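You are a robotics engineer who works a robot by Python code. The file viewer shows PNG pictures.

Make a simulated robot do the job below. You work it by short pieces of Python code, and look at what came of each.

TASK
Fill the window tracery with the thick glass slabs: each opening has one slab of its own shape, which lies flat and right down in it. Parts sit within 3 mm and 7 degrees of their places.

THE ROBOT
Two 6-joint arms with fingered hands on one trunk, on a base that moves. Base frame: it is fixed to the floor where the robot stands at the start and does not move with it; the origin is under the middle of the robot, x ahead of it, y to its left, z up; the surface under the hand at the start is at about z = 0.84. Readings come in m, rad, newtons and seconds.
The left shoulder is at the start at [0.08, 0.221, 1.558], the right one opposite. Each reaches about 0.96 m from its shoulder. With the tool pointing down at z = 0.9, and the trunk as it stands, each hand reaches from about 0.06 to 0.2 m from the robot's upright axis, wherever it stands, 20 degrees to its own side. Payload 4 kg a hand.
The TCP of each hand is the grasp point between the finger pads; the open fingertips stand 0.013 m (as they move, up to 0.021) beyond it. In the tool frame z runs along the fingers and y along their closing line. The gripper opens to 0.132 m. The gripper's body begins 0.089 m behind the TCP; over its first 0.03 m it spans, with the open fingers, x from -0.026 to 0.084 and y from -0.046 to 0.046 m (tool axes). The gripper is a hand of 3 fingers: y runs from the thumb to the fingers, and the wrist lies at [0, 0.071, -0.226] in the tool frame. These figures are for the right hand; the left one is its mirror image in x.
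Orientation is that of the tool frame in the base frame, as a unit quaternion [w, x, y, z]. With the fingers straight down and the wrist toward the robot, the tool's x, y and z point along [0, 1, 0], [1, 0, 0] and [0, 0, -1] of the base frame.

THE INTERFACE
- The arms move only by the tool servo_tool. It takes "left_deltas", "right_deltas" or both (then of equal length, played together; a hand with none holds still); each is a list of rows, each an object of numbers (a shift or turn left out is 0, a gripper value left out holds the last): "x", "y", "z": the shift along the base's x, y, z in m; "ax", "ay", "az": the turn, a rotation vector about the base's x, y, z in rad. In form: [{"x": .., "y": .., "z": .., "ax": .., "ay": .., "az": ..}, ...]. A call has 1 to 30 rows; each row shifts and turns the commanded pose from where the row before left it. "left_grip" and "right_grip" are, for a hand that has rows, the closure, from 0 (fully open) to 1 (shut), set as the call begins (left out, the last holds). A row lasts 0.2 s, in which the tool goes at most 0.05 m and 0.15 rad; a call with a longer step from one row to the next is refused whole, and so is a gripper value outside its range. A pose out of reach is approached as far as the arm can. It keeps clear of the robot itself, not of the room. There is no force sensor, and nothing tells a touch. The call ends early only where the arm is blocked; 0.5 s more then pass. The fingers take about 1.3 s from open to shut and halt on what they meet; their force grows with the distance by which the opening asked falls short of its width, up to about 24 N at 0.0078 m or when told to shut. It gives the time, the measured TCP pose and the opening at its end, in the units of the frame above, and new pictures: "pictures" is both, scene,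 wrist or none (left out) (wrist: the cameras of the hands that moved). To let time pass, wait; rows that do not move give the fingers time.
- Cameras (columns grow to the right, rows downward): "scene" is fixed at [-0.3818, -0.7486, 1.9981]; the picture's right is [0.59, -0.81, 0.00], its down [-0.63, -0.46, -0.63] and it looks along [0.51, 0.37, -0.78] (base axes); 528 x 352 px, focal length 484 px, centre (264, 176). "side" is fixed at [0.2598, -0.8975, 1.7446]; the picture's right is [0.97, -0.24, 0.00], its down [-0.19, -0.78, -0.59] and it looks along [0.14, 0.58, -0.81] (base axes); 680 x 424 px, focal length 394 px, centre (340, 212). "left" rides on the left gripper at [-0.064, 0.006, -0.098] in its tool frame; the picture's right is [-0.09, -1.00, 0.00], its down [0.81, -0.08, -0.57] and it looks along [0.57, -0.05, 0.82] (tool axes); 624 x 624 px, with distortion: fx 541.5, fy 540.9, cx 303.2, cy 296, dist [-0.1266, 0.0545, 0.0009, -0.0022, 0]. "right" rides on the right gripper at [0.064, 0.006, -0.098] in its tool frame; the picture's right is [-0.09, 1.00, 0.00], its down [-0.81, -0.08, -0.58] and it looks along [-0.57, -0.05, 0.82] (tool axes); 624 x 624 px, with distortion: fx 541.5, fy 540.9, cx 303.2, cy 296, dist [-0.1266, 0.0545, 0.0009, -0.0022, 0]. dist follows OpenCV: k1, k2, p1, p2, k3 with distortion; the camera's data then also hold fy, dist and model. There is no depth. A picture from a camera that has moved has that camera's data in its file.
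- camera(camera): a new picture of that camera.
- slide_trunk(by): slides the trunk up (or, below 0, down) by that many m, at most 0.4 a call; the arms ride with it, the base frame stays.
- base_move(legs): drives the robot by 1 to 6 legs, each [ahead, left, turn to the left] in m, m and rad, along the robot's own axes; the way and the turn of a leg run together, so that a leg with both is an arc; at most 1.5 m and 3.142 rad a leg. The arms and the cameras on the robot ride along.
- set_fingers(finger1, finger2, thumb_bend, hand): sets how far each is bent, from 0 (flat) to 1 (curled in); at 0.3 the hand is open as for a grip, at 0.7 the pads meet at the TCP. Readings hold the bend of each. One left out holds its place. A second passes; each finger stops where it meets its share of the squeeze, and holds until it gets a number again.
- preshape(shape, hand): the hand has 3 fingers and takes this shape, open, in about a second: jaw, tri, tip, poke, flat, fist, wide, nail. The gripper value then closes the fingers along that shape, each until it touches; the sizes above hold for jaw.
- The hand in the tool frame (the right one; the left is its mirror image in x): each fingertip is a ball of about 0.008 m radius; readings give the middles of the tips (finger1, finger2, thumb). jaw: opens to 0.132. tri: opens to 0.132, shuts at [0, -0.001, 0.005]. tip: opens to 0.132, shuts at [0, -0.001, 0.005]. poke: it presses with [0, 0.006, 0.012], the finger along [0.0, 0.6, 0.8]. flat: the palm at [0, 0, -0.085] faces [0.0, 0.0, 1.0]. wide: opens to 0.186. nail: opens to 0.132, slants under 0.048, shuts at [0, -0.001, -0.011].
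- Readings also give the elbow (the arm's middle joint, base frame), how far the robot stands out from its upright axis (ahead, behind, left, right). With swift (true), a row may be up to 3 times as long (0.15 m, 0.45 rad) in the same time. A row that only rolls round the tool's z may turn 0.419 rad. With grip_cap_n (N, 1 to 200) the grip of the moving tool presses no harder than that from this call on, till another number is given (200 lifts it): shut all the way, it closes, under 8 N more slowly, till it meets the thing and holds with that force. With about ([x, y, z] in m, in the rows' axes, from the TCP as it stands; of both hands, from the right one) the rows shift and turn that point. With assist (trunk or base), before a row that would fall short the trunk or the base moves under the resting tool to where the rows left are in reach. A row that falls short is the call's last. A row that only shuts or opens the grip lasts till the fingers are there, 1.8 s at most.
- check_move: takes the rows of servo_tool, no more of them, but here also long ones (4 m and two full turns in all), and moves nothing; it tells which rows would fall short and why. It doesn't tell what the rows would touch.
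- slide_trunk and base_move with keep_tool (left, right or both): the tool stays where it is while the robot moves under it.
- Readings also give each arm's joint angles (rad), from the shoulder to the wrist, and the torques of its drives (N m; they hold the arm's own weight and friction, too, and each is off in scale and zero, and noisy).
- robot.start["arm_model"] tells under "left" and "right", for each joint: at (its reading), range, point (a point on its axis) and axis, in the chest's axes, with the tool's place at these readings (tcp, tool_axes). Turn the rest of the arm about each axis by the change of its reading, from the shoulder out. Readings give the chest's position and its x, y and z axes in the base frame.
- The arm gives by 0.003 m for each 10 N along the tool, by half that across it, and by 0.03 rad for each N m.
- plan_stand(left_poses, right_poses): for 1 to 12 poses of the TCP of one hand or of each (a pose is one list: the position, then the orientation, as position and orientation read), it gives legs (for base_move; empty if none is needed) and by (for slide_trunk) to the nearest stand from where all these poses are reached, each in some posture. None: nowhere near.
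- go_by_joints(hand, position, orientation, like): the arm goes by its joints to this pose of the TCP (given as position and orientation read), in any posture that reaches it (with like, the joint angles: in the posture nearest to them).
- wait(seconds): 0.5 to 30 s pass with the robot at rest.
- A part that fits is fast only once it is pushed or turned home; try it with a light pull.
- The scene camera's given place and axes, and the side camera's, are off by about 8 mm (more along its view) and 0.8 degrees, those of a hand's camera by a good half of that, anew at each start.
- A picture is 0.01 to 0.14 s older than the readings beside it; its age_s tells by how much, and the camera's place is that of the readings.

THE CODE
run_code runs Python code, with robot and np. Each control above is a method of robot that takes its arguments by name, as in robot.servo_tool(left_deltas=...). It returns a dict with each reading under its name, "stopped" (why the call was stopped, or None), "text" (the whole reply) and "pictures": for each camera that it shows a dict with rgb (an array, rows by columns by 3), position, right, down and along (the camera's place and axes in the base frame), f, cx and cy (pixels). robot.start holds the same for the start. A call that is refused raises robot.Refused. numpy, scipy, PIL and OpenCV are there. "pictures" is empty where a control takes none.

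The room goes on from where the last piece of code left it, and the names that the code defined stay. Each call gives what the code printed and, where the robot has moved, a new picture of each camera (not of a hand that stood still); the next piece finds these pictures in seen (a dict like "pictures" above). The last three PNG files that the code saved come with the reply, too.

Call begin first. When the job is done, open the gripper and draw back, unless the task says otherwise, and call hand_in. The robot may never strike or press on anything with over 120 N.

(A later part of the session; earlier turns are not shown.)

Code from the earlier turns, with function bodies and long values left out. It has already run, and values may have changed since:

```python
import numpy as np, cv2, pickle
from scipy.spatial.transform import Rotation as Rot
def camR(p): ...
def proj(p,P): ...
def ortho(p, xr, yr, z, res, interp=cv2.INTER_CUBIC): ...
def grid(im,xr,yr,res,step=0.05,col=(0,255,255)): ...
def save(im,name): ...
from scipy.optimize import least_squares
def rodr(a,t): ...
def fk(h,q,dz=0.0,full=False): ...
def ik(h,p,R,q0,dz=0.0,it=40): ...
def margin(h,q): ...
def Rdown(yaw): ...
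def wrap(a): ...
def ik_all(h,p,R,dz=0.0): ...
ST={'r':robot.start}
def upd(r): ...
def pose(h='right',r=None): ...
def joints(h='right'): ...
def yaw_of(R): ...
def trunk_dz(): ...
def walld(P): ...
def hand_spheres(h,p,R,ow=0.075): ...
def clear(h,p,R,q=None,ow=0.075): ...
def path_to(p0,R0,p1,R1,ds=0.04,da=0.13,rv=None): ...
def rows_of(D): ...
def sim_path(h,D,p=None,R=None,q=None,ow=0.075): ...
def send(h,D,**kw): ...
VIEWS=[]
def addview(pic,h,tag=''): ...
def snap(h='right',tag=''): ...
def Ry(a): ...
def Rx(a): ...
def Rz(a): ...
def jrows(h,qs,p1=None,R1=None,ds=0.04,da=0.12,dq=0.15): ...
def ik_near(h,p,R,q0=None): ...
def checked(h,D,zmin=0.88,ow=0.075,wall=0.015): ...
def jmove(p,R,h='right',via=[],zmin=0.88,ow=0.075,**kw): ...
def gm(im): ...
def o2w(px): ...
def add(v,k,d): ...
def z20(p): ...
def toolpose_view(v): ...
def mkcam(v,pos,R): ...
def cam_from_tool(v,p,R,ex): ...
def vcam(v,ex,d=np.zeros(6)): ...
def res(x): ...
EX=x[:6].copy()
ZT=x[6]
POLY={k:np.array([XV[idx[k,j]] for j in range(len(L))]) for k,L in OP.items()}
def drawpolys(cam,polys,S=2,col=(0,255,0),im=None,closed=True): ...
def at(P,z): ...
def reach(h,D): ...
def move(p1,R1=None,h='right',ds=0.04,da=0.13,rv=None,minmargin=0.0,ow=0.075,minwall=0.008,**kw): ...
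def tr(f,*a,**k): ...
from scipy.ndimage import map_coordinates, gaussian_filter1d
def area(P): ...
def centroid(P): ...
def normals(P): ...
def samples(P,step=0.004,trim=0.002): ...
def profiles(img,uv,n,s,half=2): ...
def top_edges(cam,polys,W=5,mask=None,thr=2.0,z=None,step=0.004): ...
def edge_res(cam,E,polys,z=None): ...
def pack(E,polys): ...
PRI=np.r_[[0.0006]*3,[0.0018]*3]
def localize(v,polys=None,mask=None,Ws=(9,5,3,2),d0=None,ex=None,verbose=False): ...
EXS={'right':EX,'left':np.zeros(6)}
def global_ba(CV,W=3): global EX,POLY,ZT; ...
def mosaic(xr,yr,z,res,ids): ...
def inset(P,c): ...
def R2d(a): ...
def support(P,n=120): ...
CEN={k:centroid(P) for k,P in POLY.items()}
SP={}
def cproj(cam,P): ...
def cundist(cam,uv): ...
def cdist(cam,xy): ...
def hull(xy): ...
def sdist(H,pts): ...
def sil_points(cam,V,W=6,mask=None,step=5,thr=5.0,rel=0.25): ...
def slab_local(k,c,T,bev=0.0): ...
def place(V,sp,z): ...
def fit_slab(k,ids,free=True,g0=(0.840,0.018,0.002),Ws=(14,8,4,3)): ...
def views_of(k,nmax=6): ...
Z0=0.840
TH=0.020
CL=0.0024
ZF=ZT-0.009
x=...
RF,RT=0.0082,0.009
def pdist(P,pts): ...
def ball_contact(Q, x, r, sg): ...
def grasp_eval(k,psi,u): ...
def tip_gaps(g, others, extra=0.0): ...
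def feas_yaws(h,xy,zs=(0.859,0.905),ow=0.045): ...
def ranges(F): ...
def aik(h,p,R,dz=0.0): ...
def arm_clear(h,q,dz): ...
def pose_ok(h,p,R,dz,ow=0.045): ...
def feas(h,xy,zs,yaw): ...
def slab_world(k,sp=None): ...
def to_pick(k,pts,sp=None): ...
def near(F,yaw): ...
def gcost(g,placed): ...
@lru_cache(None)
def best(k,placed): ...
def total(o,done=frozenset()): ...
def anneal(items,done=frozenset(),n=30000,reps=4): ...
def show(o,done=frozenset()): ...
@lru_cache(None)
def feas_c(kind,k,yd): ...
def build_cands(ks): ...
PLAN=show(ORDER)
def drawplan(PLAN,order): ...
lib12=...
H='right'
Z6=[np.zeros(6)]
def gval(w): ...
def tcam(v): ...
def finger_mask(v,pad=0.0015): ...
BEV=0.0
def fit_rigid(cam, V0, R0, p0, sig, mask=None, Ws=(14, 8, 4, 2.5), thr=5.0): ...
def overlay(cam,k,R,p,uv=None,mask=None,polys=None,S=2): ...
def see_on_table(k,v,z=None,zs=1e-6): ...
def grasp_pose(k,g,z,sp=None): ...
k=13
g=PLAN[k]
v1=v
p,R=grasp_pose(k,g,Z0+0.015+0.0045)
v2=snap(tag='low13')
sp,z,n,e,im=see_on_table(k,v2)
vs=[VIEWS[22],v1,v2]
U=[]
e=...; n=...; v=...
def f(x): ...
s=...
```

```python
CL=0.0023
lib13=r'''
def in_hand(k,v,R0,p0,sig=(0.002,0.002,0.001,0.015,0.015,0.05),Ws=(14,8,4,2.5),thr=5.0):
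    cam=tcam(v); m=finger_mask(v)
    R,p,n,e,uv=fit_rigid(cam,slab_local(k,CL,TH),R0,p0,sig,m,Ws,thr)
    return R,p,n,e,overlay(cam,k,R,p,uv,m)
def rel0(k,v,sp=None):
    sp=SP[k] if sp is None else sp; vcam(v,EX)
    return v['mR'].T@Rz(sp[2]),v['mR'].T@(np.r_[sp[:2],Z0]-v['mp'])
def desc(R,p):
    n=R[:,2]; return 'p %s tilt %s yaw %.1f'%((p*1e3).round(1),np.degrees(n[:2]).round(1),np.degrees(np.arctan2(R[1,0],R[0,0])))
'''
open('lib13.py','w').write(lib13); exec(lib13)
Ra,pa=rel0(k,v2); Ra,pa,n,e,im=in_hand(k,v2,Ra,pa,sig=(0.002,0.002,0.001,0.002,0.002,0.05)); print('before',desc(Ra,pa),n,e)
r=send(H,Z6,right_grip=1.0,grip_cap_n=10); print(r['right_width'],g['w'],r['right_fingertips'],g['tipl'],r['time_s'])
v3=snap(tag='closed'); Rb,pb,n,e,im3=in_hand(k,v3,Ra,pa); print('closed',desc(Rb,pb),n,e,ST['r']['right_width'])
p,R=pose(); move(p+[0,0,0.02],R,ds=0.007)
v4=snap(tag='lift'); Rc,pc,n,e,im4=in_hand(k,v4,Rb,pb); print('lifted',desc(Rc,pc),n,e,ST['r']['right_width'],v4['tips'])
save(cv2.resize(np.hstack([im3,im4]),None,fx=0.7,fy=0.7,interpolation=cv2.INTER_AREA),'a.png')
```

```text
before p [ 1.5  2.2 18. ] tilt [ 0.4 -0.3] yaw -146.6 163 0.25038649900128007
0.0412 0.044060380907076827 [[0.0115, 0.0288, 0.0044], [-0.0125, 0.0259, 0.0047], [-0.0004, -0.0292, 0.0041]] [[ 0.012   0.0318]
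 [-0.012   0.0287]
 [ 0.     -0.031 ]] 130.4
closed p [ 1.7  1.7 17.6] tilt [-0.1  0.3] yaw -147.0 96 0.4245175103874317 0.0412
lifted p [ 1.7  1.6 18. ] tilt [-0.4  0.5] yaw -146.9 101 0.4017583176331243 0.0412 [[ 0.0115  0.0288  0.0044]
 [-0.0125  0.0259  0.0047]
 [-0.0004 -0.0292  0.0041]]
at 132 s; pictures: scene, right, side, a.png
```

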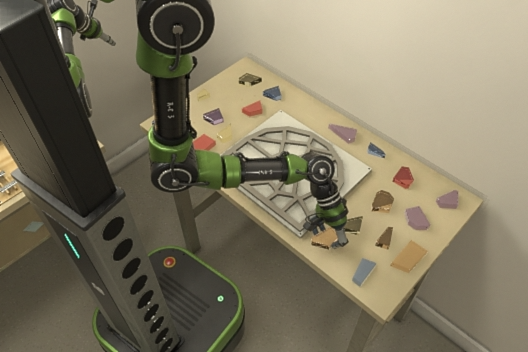

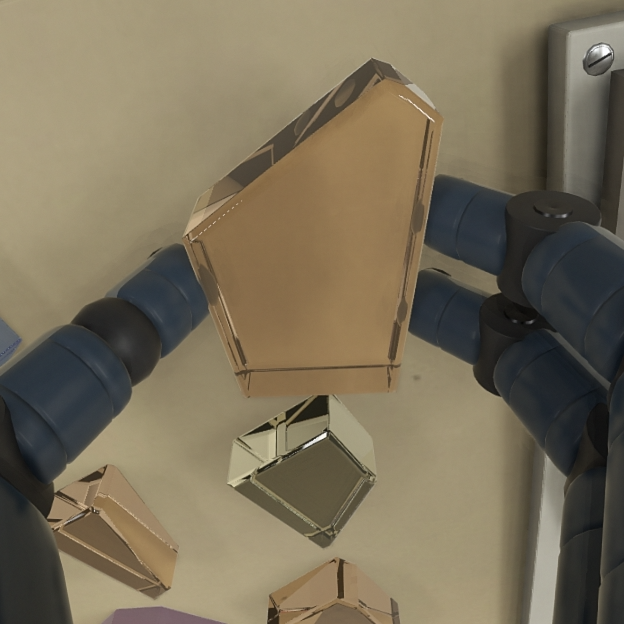

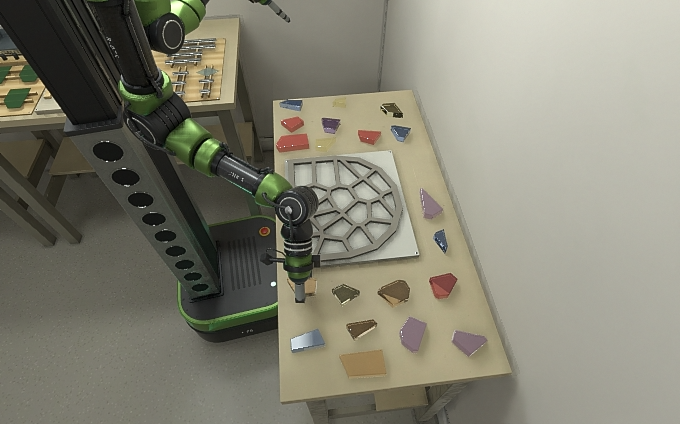

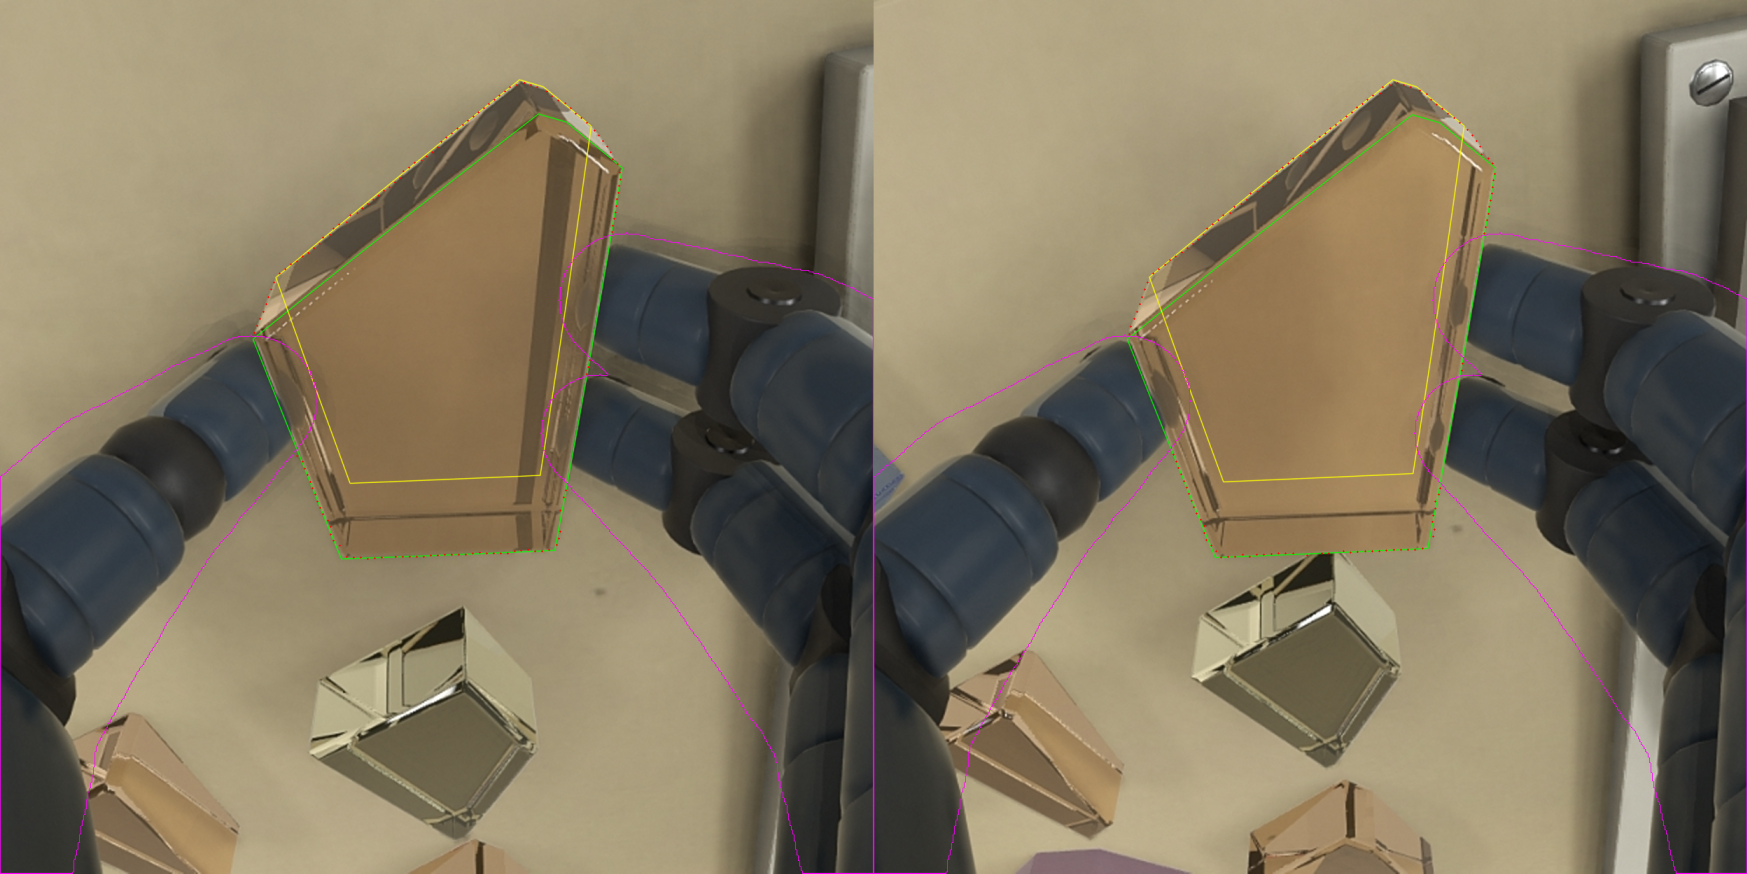

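```python
lib14=r'''
PLACED={}   # k -> pose (x,y,yaw) of the seated slab
def hull_mask(cam,V,m,grow=5):
    c=(V-cam['position'])@camR(cam)
    if c[:,2].min()<0.02: return
    Hh=hull(cproj(cam,V)); P=np.concatenate([Hh[i]+(Hh[(i+1)%len(Hh)]-Hh[i])*np.linspace(0,1,6)[:-1,None] for i in range(len(Hh))])
    n=np.linalg.norm(P,axis=1,keepdims=True); P=np.where(n>560,P*560/n,P)
    uv=cdist(cam,P); uv=uv[np.isfinite(uv).all(1)].round().astype(np.int32)
    if len(uv)>2: cv2.fillPoly(m,[uv],1); cv2.polylines(m,[uv],True,1,2*grow)
def scene_mask(v,d,held=None,skip=()):
    m=finger_mask(v,0.002).astype(np.uint8); cam=vcam(v,EX,d)
    if held is not None: hull_mask(tcam(v),slab_local(held[0],CL,TH)@held[1].T+held[2],m,8)
    for j,sp in PLACED.items():
        if j not in skip: hull_mask(cam,place(slab_local(j,CL-0.001,TH),sp,ZF),m,6)
    return m>0
def vloc(v,held=None):
    vcam(v,EX); d=np.zeros(6); m=scene_mask(v,d,held)
    d,n,e=localize(v,mask=m,Ws=(10,6,4,2.5,2))
    v['d']=d; v['vp']=v['mp']+d[:3]; v['vR']=Rot.from_rotvec(d[3:]).as_matrix()@v['mR']
    return v['vp'],v['vR'],n,e,m
def target_tool(k,Rh,ph,d,off=(0,0)):
    R=Rh.T; return np.r_[CEN[k]+off,ZF+d]-R@ph,R
def fit_report(k,v,Rh,ph):
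    Rw=v['vR']@Rh; pw=v['vp']+v['vR']@ph; B=at(inset(POLY[k],CL)-CEN[k],0)@Rw.T+pw
    return dict(off=((pw[:2]-CEN[k])*1e3).round(2),yaw=round(float(np.degrees(np.arctan2(Rw[1,0],Rw[0,0]))),2),tilt=np.degrees(Rw[:2,2]).round(1),d=round(float(pw[2]-ZF)*1e3,1),rim=round(float(-sdist(POLY[k],B[:,:2]).max())*1e3,2),low=round(float(B[:,2].min()-ZF)*1e3,1))
def step_to(p1,R1,p0,R0,ds=0.01,da=0.05,**kw):
    D=path_to(p0,R0,p1,R1,ds,da); return send(H,D,**kw)
def look_place(k,Rh,ph,tag='',refit=True):
    v=snap(tag=tag)
    R2,p2,n2,e2,uv=fit_rigid(tcam(v),slab_local(k,CL,TH),Rh,ph,(0.001,0.001,0.0006,0.01,0.01,0.03),None,(5,3,2))
    if refit: Rh,ph=R2,p2
    p,R,n,e,m=vloc(v,(k,Rh,ph)); v['rep']=fit_report(k,v,Rh,ph)
    print(tag,'loc n',n,'e %.2f'%e,'d',(v['d']*1e3).round(1),'| hand',desc(R2,p2),n2,'%.2f'%e2,'|',v['rep'])
    cam=vcam(v,EX,v['d']); v['ov']=lambda: overlay(cam,k,v['vR']@Rh,v['vp']+v['vR']@ph,uv,None,[at(P,ZT) for P in POLY.values()])
    v['nloc']=n
    return v,Rh,ph
'''
open('lib14.py','w').write(lib14); exec(lib14)
Rh,ph,n,e,uv=fit_rigid(tcam(v4),slab_local(k,CL,TH),Rc,pc,(0.002,0.002,0.001,0.015,0.015,0.05),None,(5,3,2)); print(desc(Rh,ph),n,e)
p,R=pose(); move(np.r_[p[:2],0.92],R,ds=0.02)
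pt,Rt=target_tool(k,Rh,ph,0.025); move(np.r_[pt[:2],0.92],Rt,ds=0.03,da=0.1); move(pt,Rt,ds=0.015)
v,Rh,ph=look_place(k,Rh,ph,'hover')
for d in(0.013,0.013,0.013):
    pt,Rt=target_tool(k,Rh,ph,d); step_to(pt,Rt,v['vp'],v['vR']); v,Rh,ph=look_place(k,Rh,ph,'d13')
save(v['ov'](),'a.png')
```

```text
p [ 1.6  1.7 18.1] tilt [0.  0.8] yaw -146.9 139 0.23507008329536916
hover loc n 388 e 0.07 d [ 0.   0.3 -0.  -0.5 -1.1  0.3] | hand p [ 1.7  1.7 18.2] tilt [0.5 0.7] yaw -146.9 166 0.24 | {'off': array([-0.76,  0.02]), 'yaw': 0.06, 'tilt': array([-0.1, -0.3]), 'd': 25.8, 'rim': 1.55, 'low': 25.7}
d13 loc n 345 e 0.06 d [-0.5  0.6  0.  -0.2  0.1 -1.3] | hand p [ 1.6  1.7 18.1] tilt [0.6 0.6] yaw -146.8 181 0.05 | {'off': array([-0.28, -0.25]), 'yaw': 0.02, 'tilt': array([-0.4,  0. ]), 'd': 13.1, 'rim': 1.95, 'low': 12.8}
d13 loc n 337 e 0.07 d [-0.8  0.8  0.2  0.2 -1.7  1.1] | hand p [ 1.6  1.7 18.1] tilt [0.7 0.6] yaw -146.8 181 0.22 | {'off': array([-0.01, -0.13]), 'yaw': 0.01, 'tilt': array([ 0.4, -0.2]), 'd': 13.2, 'rim': 2.17, 'low': 12.9}
d13 loc n 343 e 0.07 d [-0.2 -0.1  0.4  1.   0.4  0.1] | hand p [ 1.6  1.7 18.1] tilt [0.6 0.6] yaw -146.8 167 0.21 | {'off': array([0.78, 0.67]), 'yaw': 0.02, 'tilt': array([-0.3, -0. ]), 'd': 13.2, 'rim': 1.28, 'low': 13.0}
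at 141 s; pictures: scene, right, side, a.png
```

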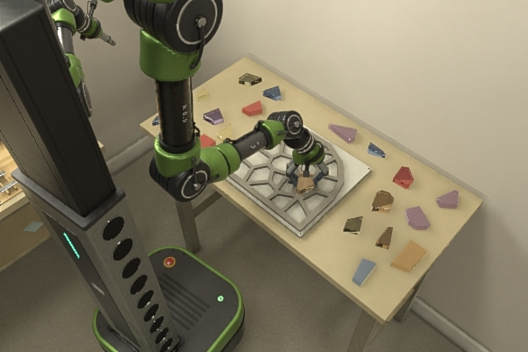

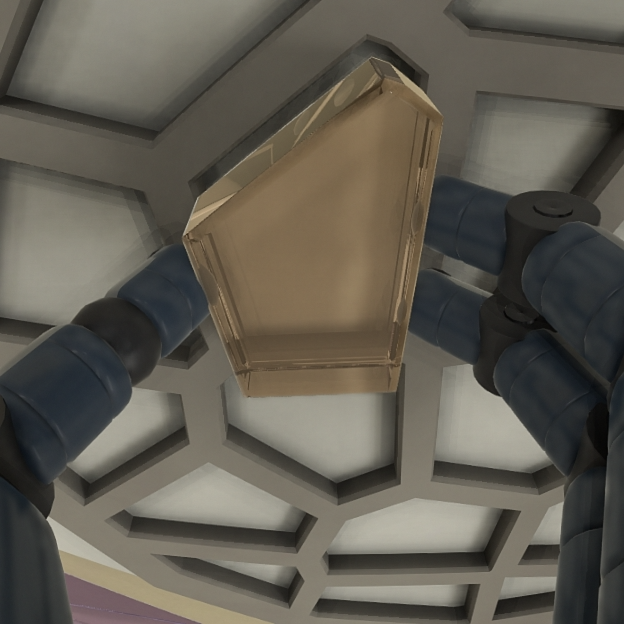

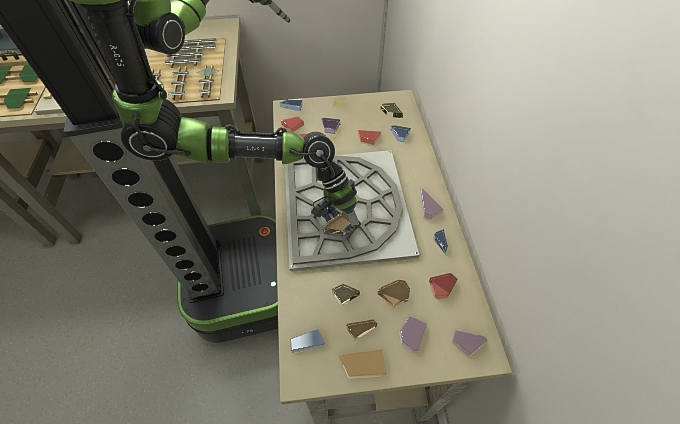

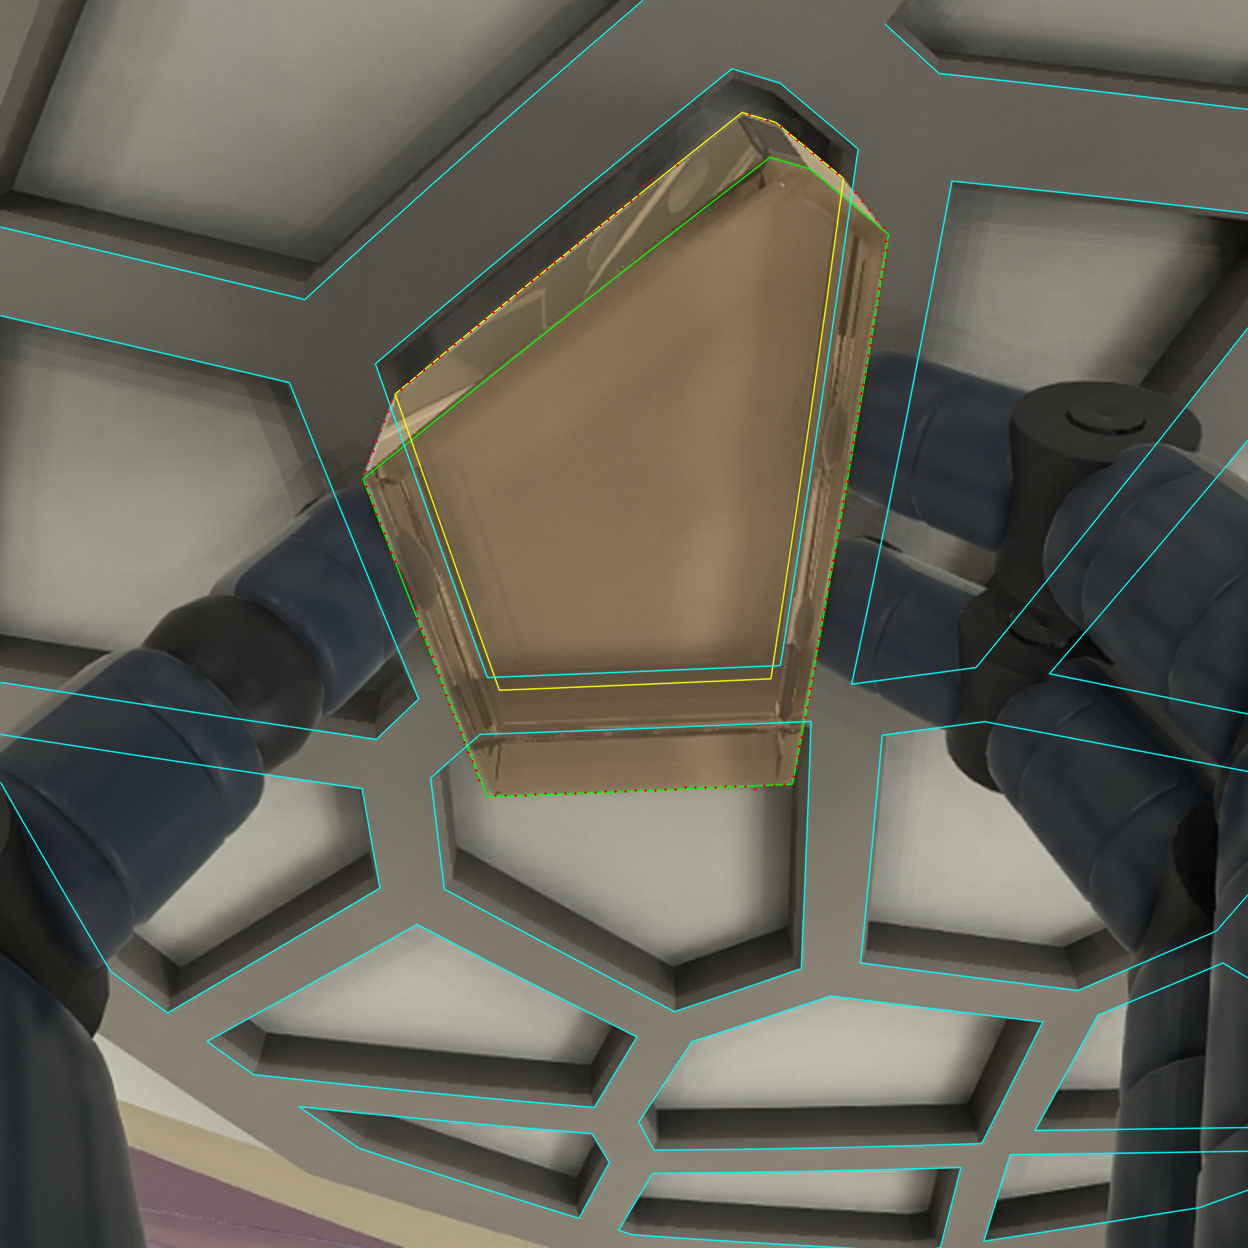

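```python
lib15=r'''
def corr_step(k,v,Rh,ph,d,off=(0,0),ds=0.003,gain=1.0,tilt_tol=0.012,**kw):
    Rw=v['vR']@Rh; pw=v['vp']+v['vR']@ph
    rv=-Rot.from_matrix(Rw).as_rotvec()
    if np.hypot(rv[0],rv[1])<tilt_tol: rv[:2]=0
    if abs(rv[2])<0.002: rv[2]=0
    R1=Rot.from_rotvec(rv).as_matrix()@v['vR']; t=np.r_[CEN[k]+off,ZF+d]; t[:2]=pw[:2]+gain*(t[:2]-pw[:2]); p1=t-R1@ph
    dp=p1-v['vp']; D=[]
    if dp[2]<-0.001 and (np.hypot(dp[0],dp[1])>0.0004 or np.linalg.norm(rv)>0.005):
        D.append(np.r_[dp[:2],0,rv]); dp=np.r_[0,0,dp[2]]; rv=np.zeros(3)
    n=max(1,int(np.ceil(np.linalg.norm(dp)/ds))); D+=[np.r_[dp,rv]/n]*n
    return send(H,D,**kw)
'''
open('lib15.py','w').write(lib15); exec(lib15)
for d in(0.011,0.008,0.0048):
    corr_step(k,v,Rh,ph,d,ds=0.002); v,Rh,ph=look_place(k,Rh,ph,'d%.1f'%(d*1e3))
    if v['rep']['rim']<1.0 or abs(v['rep']['d']-d*1e3)>1.2: print('pause'); break
save(v['ov'](),'a.png')
```

```text
d11.0 loc n 342 e 0.07 d [-0.  -0.   0.3  1.1  0.   0.9] | hand p [ 1.6  1.6 18.2] tilt [0.8 0.4] yaw -146.8 177 0.22 | {'off': array([-0.03, -0.38]), 'yaw': -0.02, 'tilt': array([-0.2, -0.3]), 'd': 10.1, 'rim': 1.93, 'low': 9.9}
d8.0 loc n 328 e 0.07 d [-0.4  0.6  0.   1.1  0.3  0.5] | hand p [ 1.6  1.7 18.2] tilt [0.8 0.3] yaw -146.8 178 0.22 | {'off': array([-0.  , -0.08]), 'yaw': -0.0, 'tilt': array([-0.2, -0.4]), 'd': 8.1, 'rim': 2.22, 'low': 7.9}
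d4.8 loc n 318 e 0.07 d [-0.5 -0.7 -0.3 -0.3 -0.2 -0. ] | hand p [ 1.6  1.7 18.2] tilt [0.9 0.3] yaw -146.7 178 0.25 | {'off': array([0.25, 0.03]), 'yaw': -0.02, 'tilt': array([-0.3, -0.4]), 'd': 5.7, 'rim': 2.06, 'low': 5.4}
at 145 s; pictures: scene, right, side, a.png
```

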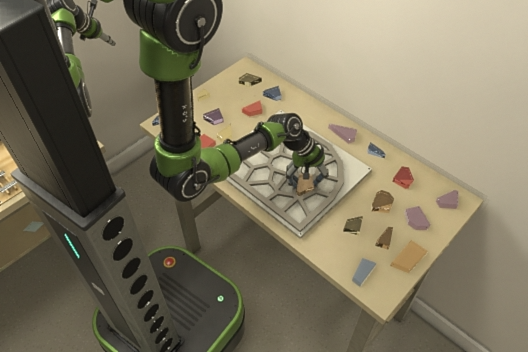

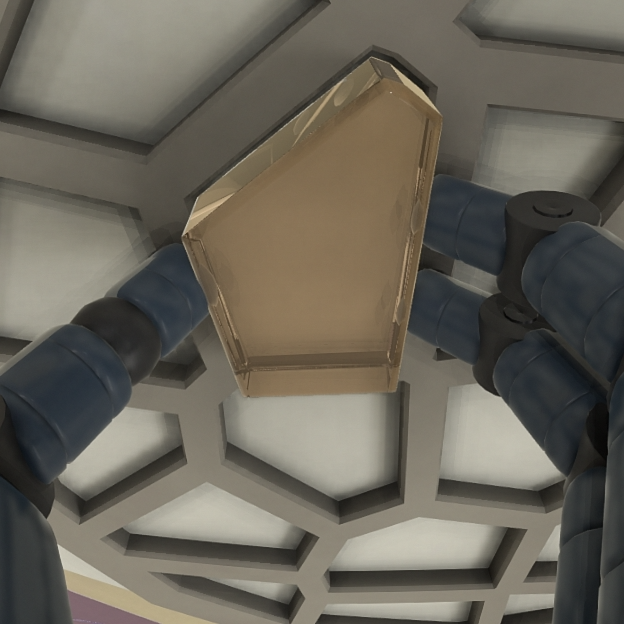

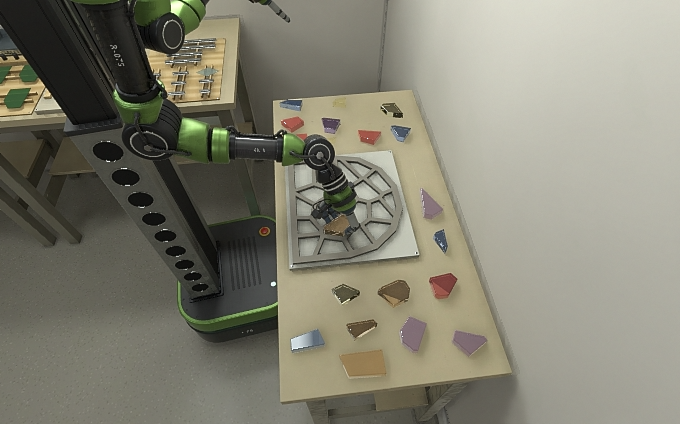

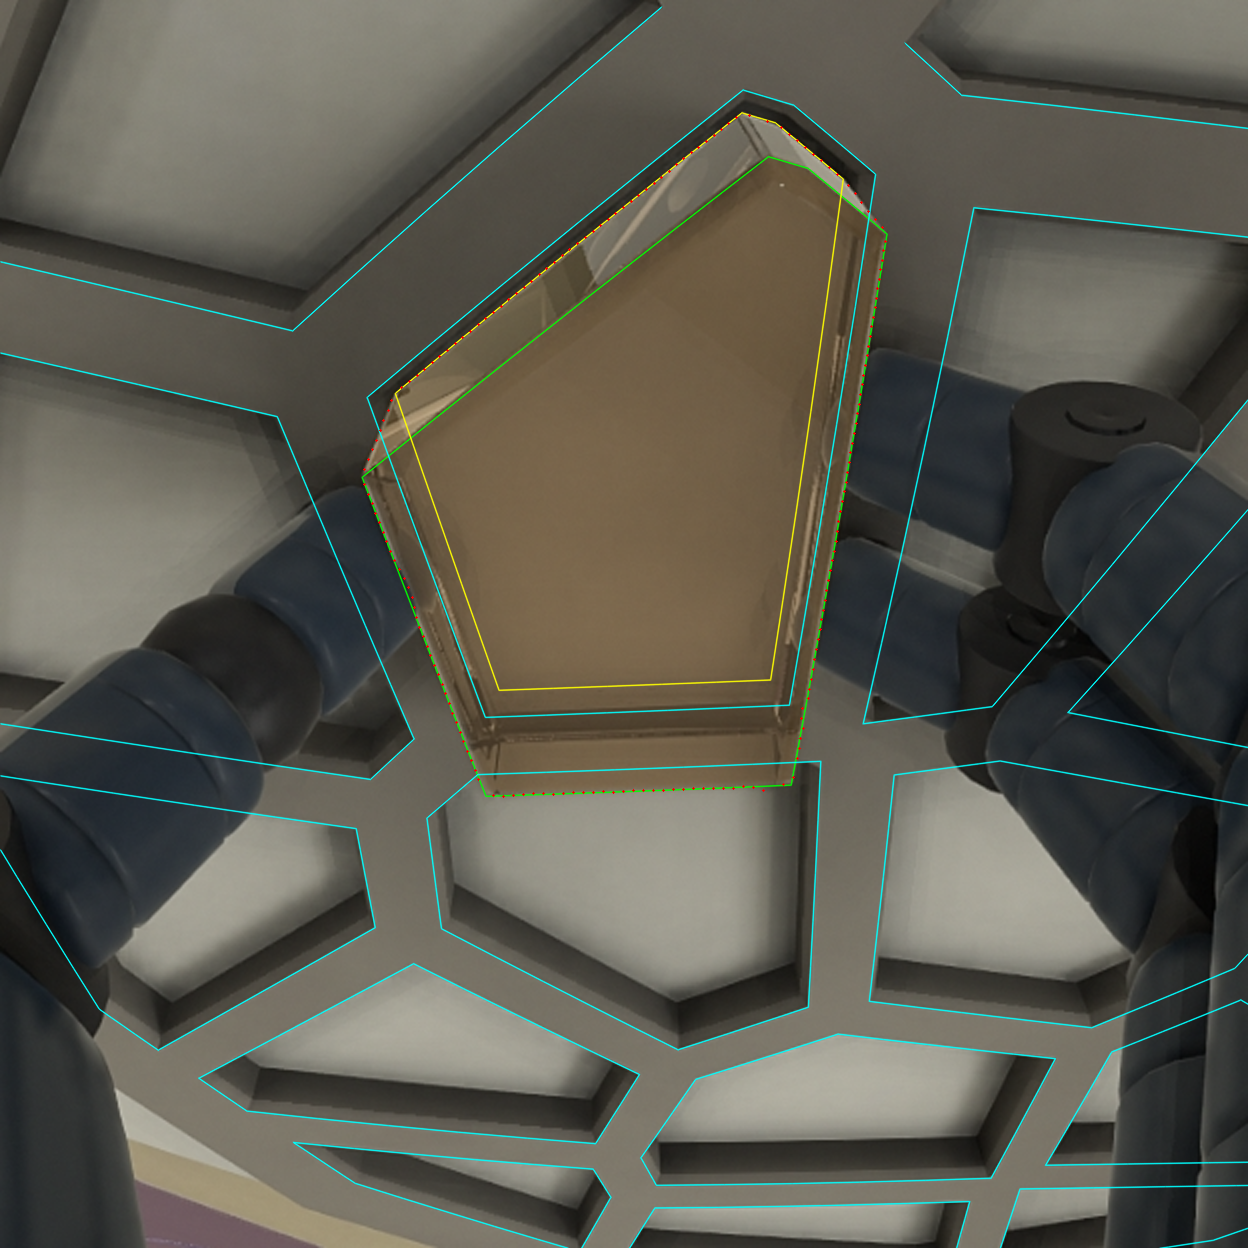

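```python
lib16=r'''
def top_points(cam,T,W,mask=None,step=0.003,thr=3.0,far_only=False):
    P2=T[:,:2]; N=normals(P2); P=[];NN=[];J=[]
    for j in range(len(T)):
        a,b=T[j],T[(j+1)%len(T)]; L=np.linalg.norm(b-a)
        if L<0.004: continue
        if far_only and N[j]@(cam['position'][:2]-a[:2])>0: continue
        for t in np.linspace(0.0015/L,1-0.0015/L,max(1,int((L-0.003)/step)+1)): P.append(a+(b-a)*t); NN.append((b-a)/L); J.append(j)
    if not P: return np.zeros((0,2)),np.zeros(0,int)
    P=np.array(P);NN=np.array(NN);J=np.array(J); uv=proj(cam,P); tt=proj(cam,P+NN*1e-3)-uv; n=np.c_[-tt[:,1],tt[:,0]]; n/=np.linalg.norm(n,axis=1,keepdims=True)
    ok=(np.nan_to_num(uv,nan=-1)>W+3).all(1)&(np.nan_to_num(uv,nan=999)<620-W).all(1)&np.isfinite(n).all(1)
    if mask is not None:
        ii=np.where(ok)[0]; ok[ii]=~mask[uv[ii,1].round().astype(int),uv[ii,0].round().astype(int)]
    uv,n,J=uv[ok],n[ok],J[ok]
    if not len(uv): return uv,J
    s=np.arange(-W-1,W+1.01,0.25); pr=profiles(cam['rgb'].astype(np.float32),uv,n,s,3)
    d=np.linalg.norm(gaussian_filter1d(pr,2.5,axis=1,order=1,mode='nearest'),axis=2)*4
    m=(np.minimum(d,14+0.15*d)*np.exp(-0.5*(s/(W*0.8))**2)).argmax(1); ok=(d[np.arange(len(m)),m]>thr)&(np.abs(s[m])<W)
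    return (uv+s[m][:,None]*n)[ok],J[ok]
def fit_seated(k,cams,masks=None,free=True,Ws=(8,5,3,2),x0=None):
    T0=at(inset(POLY[k],CL)-CEN[k],TH); sig=np.array([0.001,0.001,0.003,0.05,0.05,0.02]); 
    if not free: sig[2:5]=1e-7
    x=np.zeros(6) if x0 is None else x0/sig
    TT=lambda x:T0@Rot.from_rotvec(x[3:]*sig[3:]).as_matrix().T+np.r_[CEN[k],ZF]+x[:3]*sig[:3]
    for W in Ws:
        E=[top_points(c,TT(x),W,None if masks is None else masks[i]) for i,c in enumerate(cams)]
        U=[cundist(c,e[0]) if len(e[1]) else None for c,e in zip(cams,E)]
        def rr(x):
            out=[np.zeros(0)]
            for c,e,u in zip(cams,E,U):
                if u is None: continue
                Q=cproj(c,TT(x)); N=normals(Q); out.append(((u-Q[e[1]])*N[e[1]]).sum(1))
            return np.concatenate(out)
        def f(x):
            r=rr(x)/(0.15*W+0.2); return np.r_[0.6*np.sign(r)*np.sqrt(np.log1p(r*r)),x]
        x=least_squares(f,x,max_nfev=25).x
    r=rr(x); T=TT(x)
    return x*sig,T,int((np.abs(r)<1).sum()),len(r)
def check_seated(k,v):
    p,R,n,e,m=vloc(v); cam=vcam(v,EX,v['d']); mk=scene_mask(v,v['d'],None,skip=tuple(PLACED))
    x,T,ni,nt=fit_seated(k,[cam],[mk],free=False); x2,T2,ni2,nt2=fit_seated(k,[cam],[mk],free=True)
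    print('seated',k,'loc',n,'%.2f'%e,'flat fit: off',(x[:2]*1e3).round(2),'yaw %.2f'%np.degrees(x[5]),'inl %d/%d'%(ni,nt),'| free: dz corners',((T2[:,2]-ZF-TH)*1e3).round(1),'inl %d/%d'%(ni2,nt2))
    PLACED[k]=np.r_[CEN[k]+x[:2],x[5]]
    im=drawpolys(cam,[T],S=2); drawpolys(cam,[at(POLY[k],ZT)],S=2,im=im,col=(0,255,255)); return im
'''
open('lib16.py','w').write(lib16); exec(lib16)
corr_step(k,v,Rh,ph,0.0046,ds=0.002); v,Rh,ph=look_place(k,Rh,ph,'d4.6')
r=send(H,Z6*3,right_grip=gval(g['w']+0.004)); print(r['right_width'],r['right_fingertips'])
v=snap(tag='released'); PLACED[k]=np.r_[CEN[k],0]; im=check_seated(k,v); print(v['tips']); save(im,'a.png')
```

```text
d4.6 loc n 324 e 0.07 d [-0.5 -0.7 -0.3 -0.8 -0.   0.1] | hand p [ 1.6  1.6 18.2] tilt [1.  0.3] yaw -146.7 176 0.21 | {'off': array([0.26, 0.09]), 'yaw': -0.03, 'tilt': array([-0.5, -0.5]), 'd': 5.6, 'rim': 2.03, 'low': 5.2}
0.0496 [[0.0117, 0.0324, 0.0047], [-0.0123, 0.0311, 0.0044], [0.0, -0.0336, 0.0039]]
seated 13 loc 326 0.07 flat fit: off [-0.17 -0.19] yaw -0.57 inl 57/59 | free: dz corners [1.  1.3 1.5 1.4 1.4 1. ] inl 58/59
[[ 0.0117  0.0324  0.0047]
 [-0.0123  0.0311  0.0044]
 [ 0.     -0.0332  0.004 ]]
at 148 s; pictures: scene, right, side, a.png
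```

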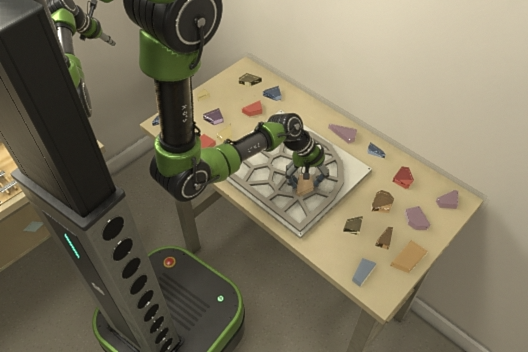

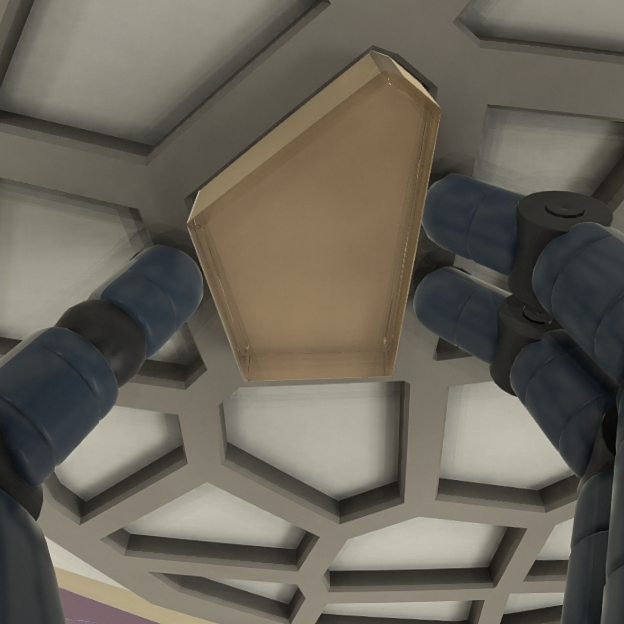

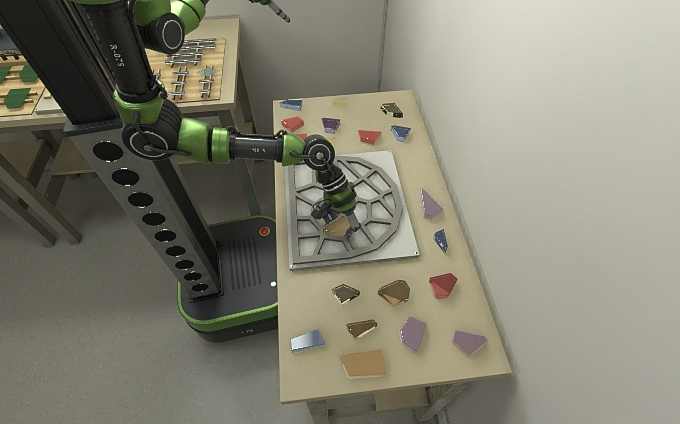

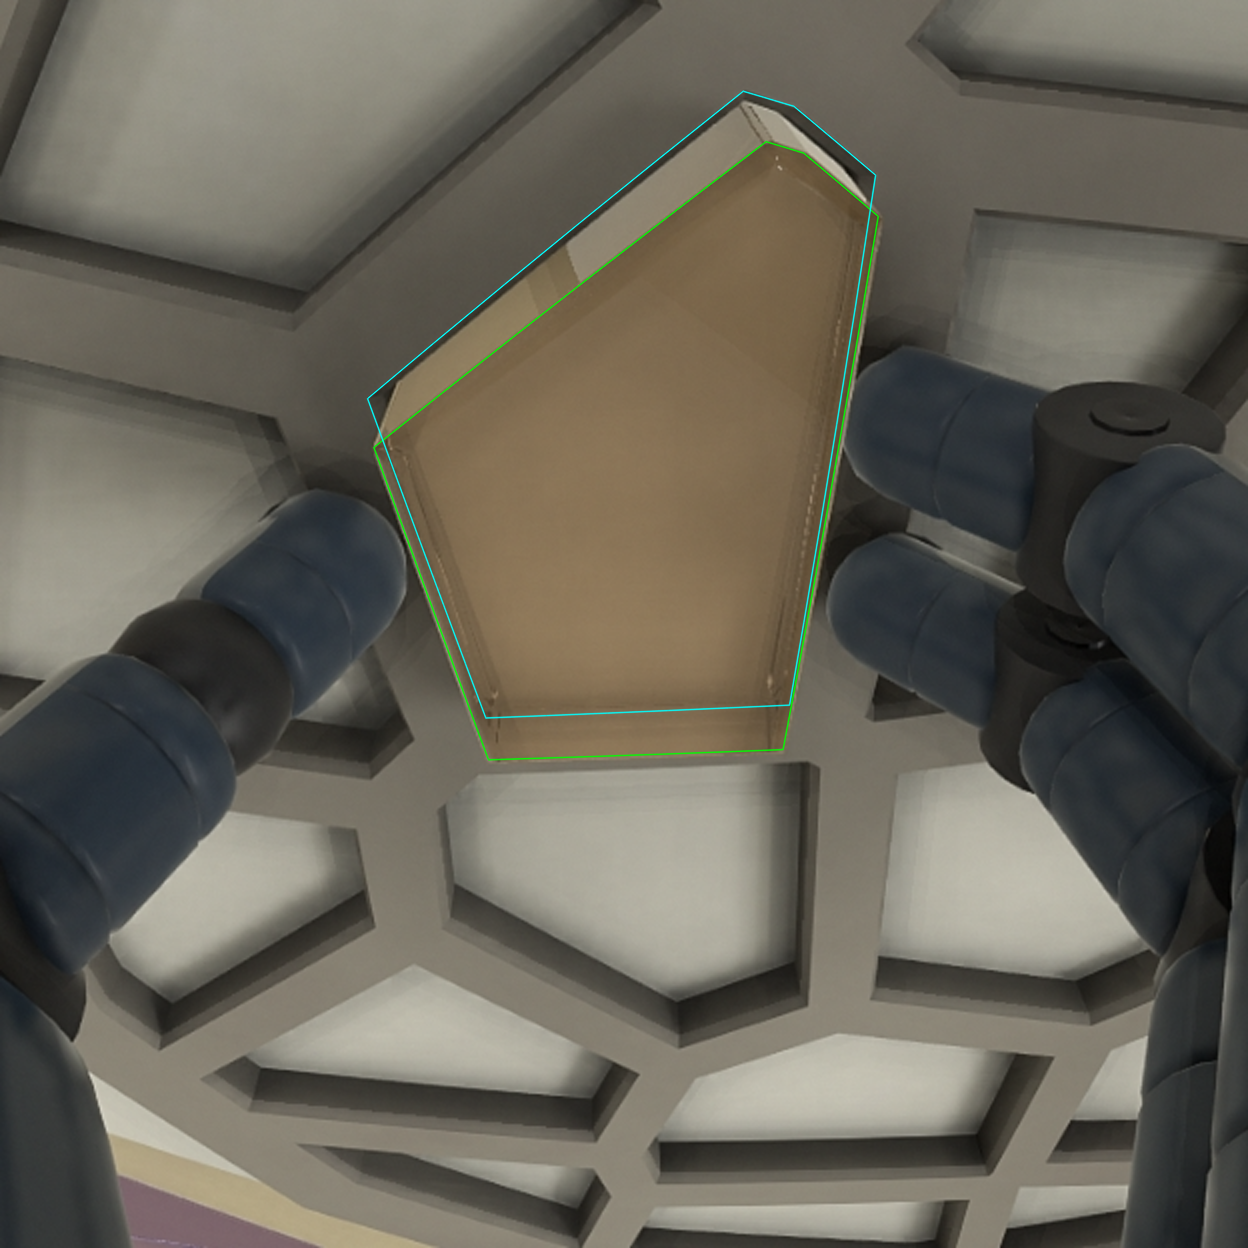

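```python
p,R=pose(); step_to(p+[0,0,0.03],R,p,R,ds=0.008); send(H,Z6,right_grip=0.0)
vs=[]
for dp,yd in(([0,0,0.05],123),([-0.02,0.02,0.04],70),([0.0,-0.02,0.04],165)):
    move(p+dp,Rdown(np.radians(yd))); v=snap(tag='chk'); print(vloc(v)[2:4]); vs.append(v)
cams=[vcam(v,EX,v['d']) for v in vs]
x,T,ni,nt=fit_seated(13,cams); print(x*1e3,(T[:,2]-ZF-TH)*1e3,ni,nt)
for c in cams:
    x,T1,ni,nt=fit_seated(13,[c]); print((T1[:,2]-ZF-TH)*1e3,ni,nt)
save(np.hstack([drawpolys(c,[T],S=1) for c in cams]),'a.png')
```

```text
(624, 0.0741810760843468)
(426, 0.057810660247065764)
Traceback (most recent call last):
  File "code36", line 5, in <module>
    move(p+dp,Rdown(np.radians(yd))); v=snap(tag='chk'); print(vloc(v)[2:4]); vs.append(v)
    ~~~~^^^^^^^^^^^^^^^^^^^^^^^^^^^^
Exception: bad path {'margin': np.float64(-0.323), 'wall': np.float64(0.253), 'zmin': np.float64(0.904), 'jump': np.float64(0.24), 'q': array([ 0.393 , -0.2994,  0.    ,  1.7886,  0.1178, -0.7987, -3.3246])}
at 154 s; pictures: scene, right, side
```

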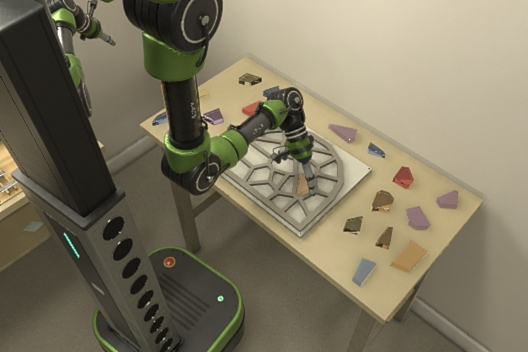

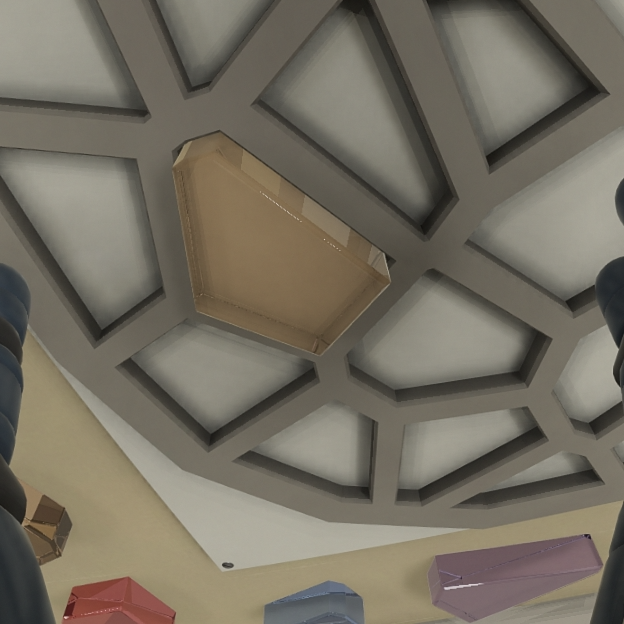

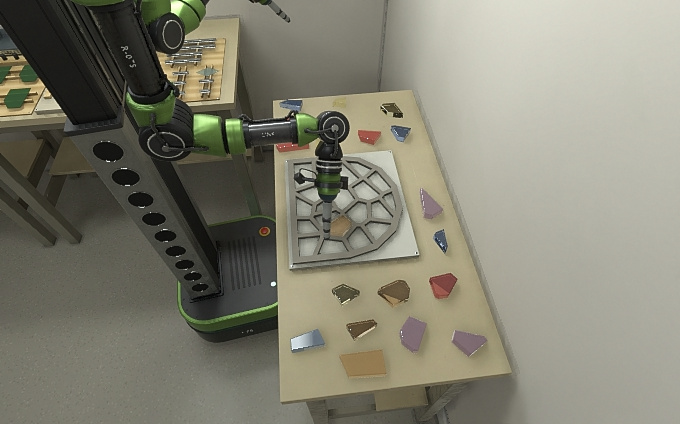

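```python
move([0.39,-0.30,0.93],Ry(0.0)@Rdown(np.radians(110))@Ry(-0.5)); v=snap(tag='chk'); print(vloc(v)[2:4],v['position'],v['along']); vs.append(v)
vs.append([w for w in VIEWS if w['tag']=='released'][-1])
cams=[vcam(v,EX,v['d']) for v in vs]
for CLt in(0.0021,0.0022,0.0023):
    CL=CLt; x,T,ni,nt=fit_seated(13,cams); print(CL,x*1e3,(T[:,2]-ZF-TH)*1e3,ni,nt)
    for c in cams:
        x,T1,ni,nt=fit_seated(13,[c]); print('   ',(T1[:,2]-ZF-TH)*1e3,ni,nt)
save(np.hstack([drawpolys(c,[T],S=1) for c in cams[:3]]),'a.png')
```

```text
(491, 0.07355631182266595) [ 0.2919 -0.3303  0.9848] [ 0.8589  0.2544 -0.4444]
0.0021 [ -0.1291  -0.1477   0.4496  -1.3582  -2.5367 -12.2343] [0.5471 0.4566 0.3439 0.3527 0.3596 0.4982] 236 244
    [0.1634 0.3405 0.5525 0.5345 0.5209 0.2533] 65 66
    [0.6105 0.4162 0.6634 0.726  0.7489 0.8333] 62 64
    [0.7633 0.9407 0.308  0.2145 0.1867 0.287 ] 44 48
    [0.3799 0.4865 0.5926 0.5798 0.5713 0.4195] 66 66
0.0022 [ -0.1649  -0.1778   0.6357  -1.4079  -7.5748 -11.6745] [0.9237 0.7392 0.3286 0.3305 0.3414 0.7033] 235 246
    [0.7286 0.9118 1.1834 1.1694 1.1564 0.8563] 65 66
    [1.106  0.826  1.1096 1.193  1.2245 1.3785] 63 65
    [1.2029 1.2915 0.4984 0.4095 0.388  0.6459] 45 48
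    [0.647  0.9415 1.1809 1.1408 1.1166 0.7202] 64 66
0.0023 [ -0.0943  -0.2661   0.6707  -4.8776 -16.4455  -9.9186] [ 1.293   0.8364 -0.0011  0.0198  0.0492  0.8681] 232 246
    [1.1541 1.4581 1.8322 1.8021 1.7796 1.3143] 65 66
    [1.5402 1.2387 1.7243 1.8297 1.866  1.9541] 62 64
    [1.6158 1.531  0.561  0.493  0.4852 0.9923] 43 48
    [0.9573 1.353  1.7185 1.6686 1.6373 1.0846] 64 66
at 157 s; pictures: scene, right, side, a.png
```

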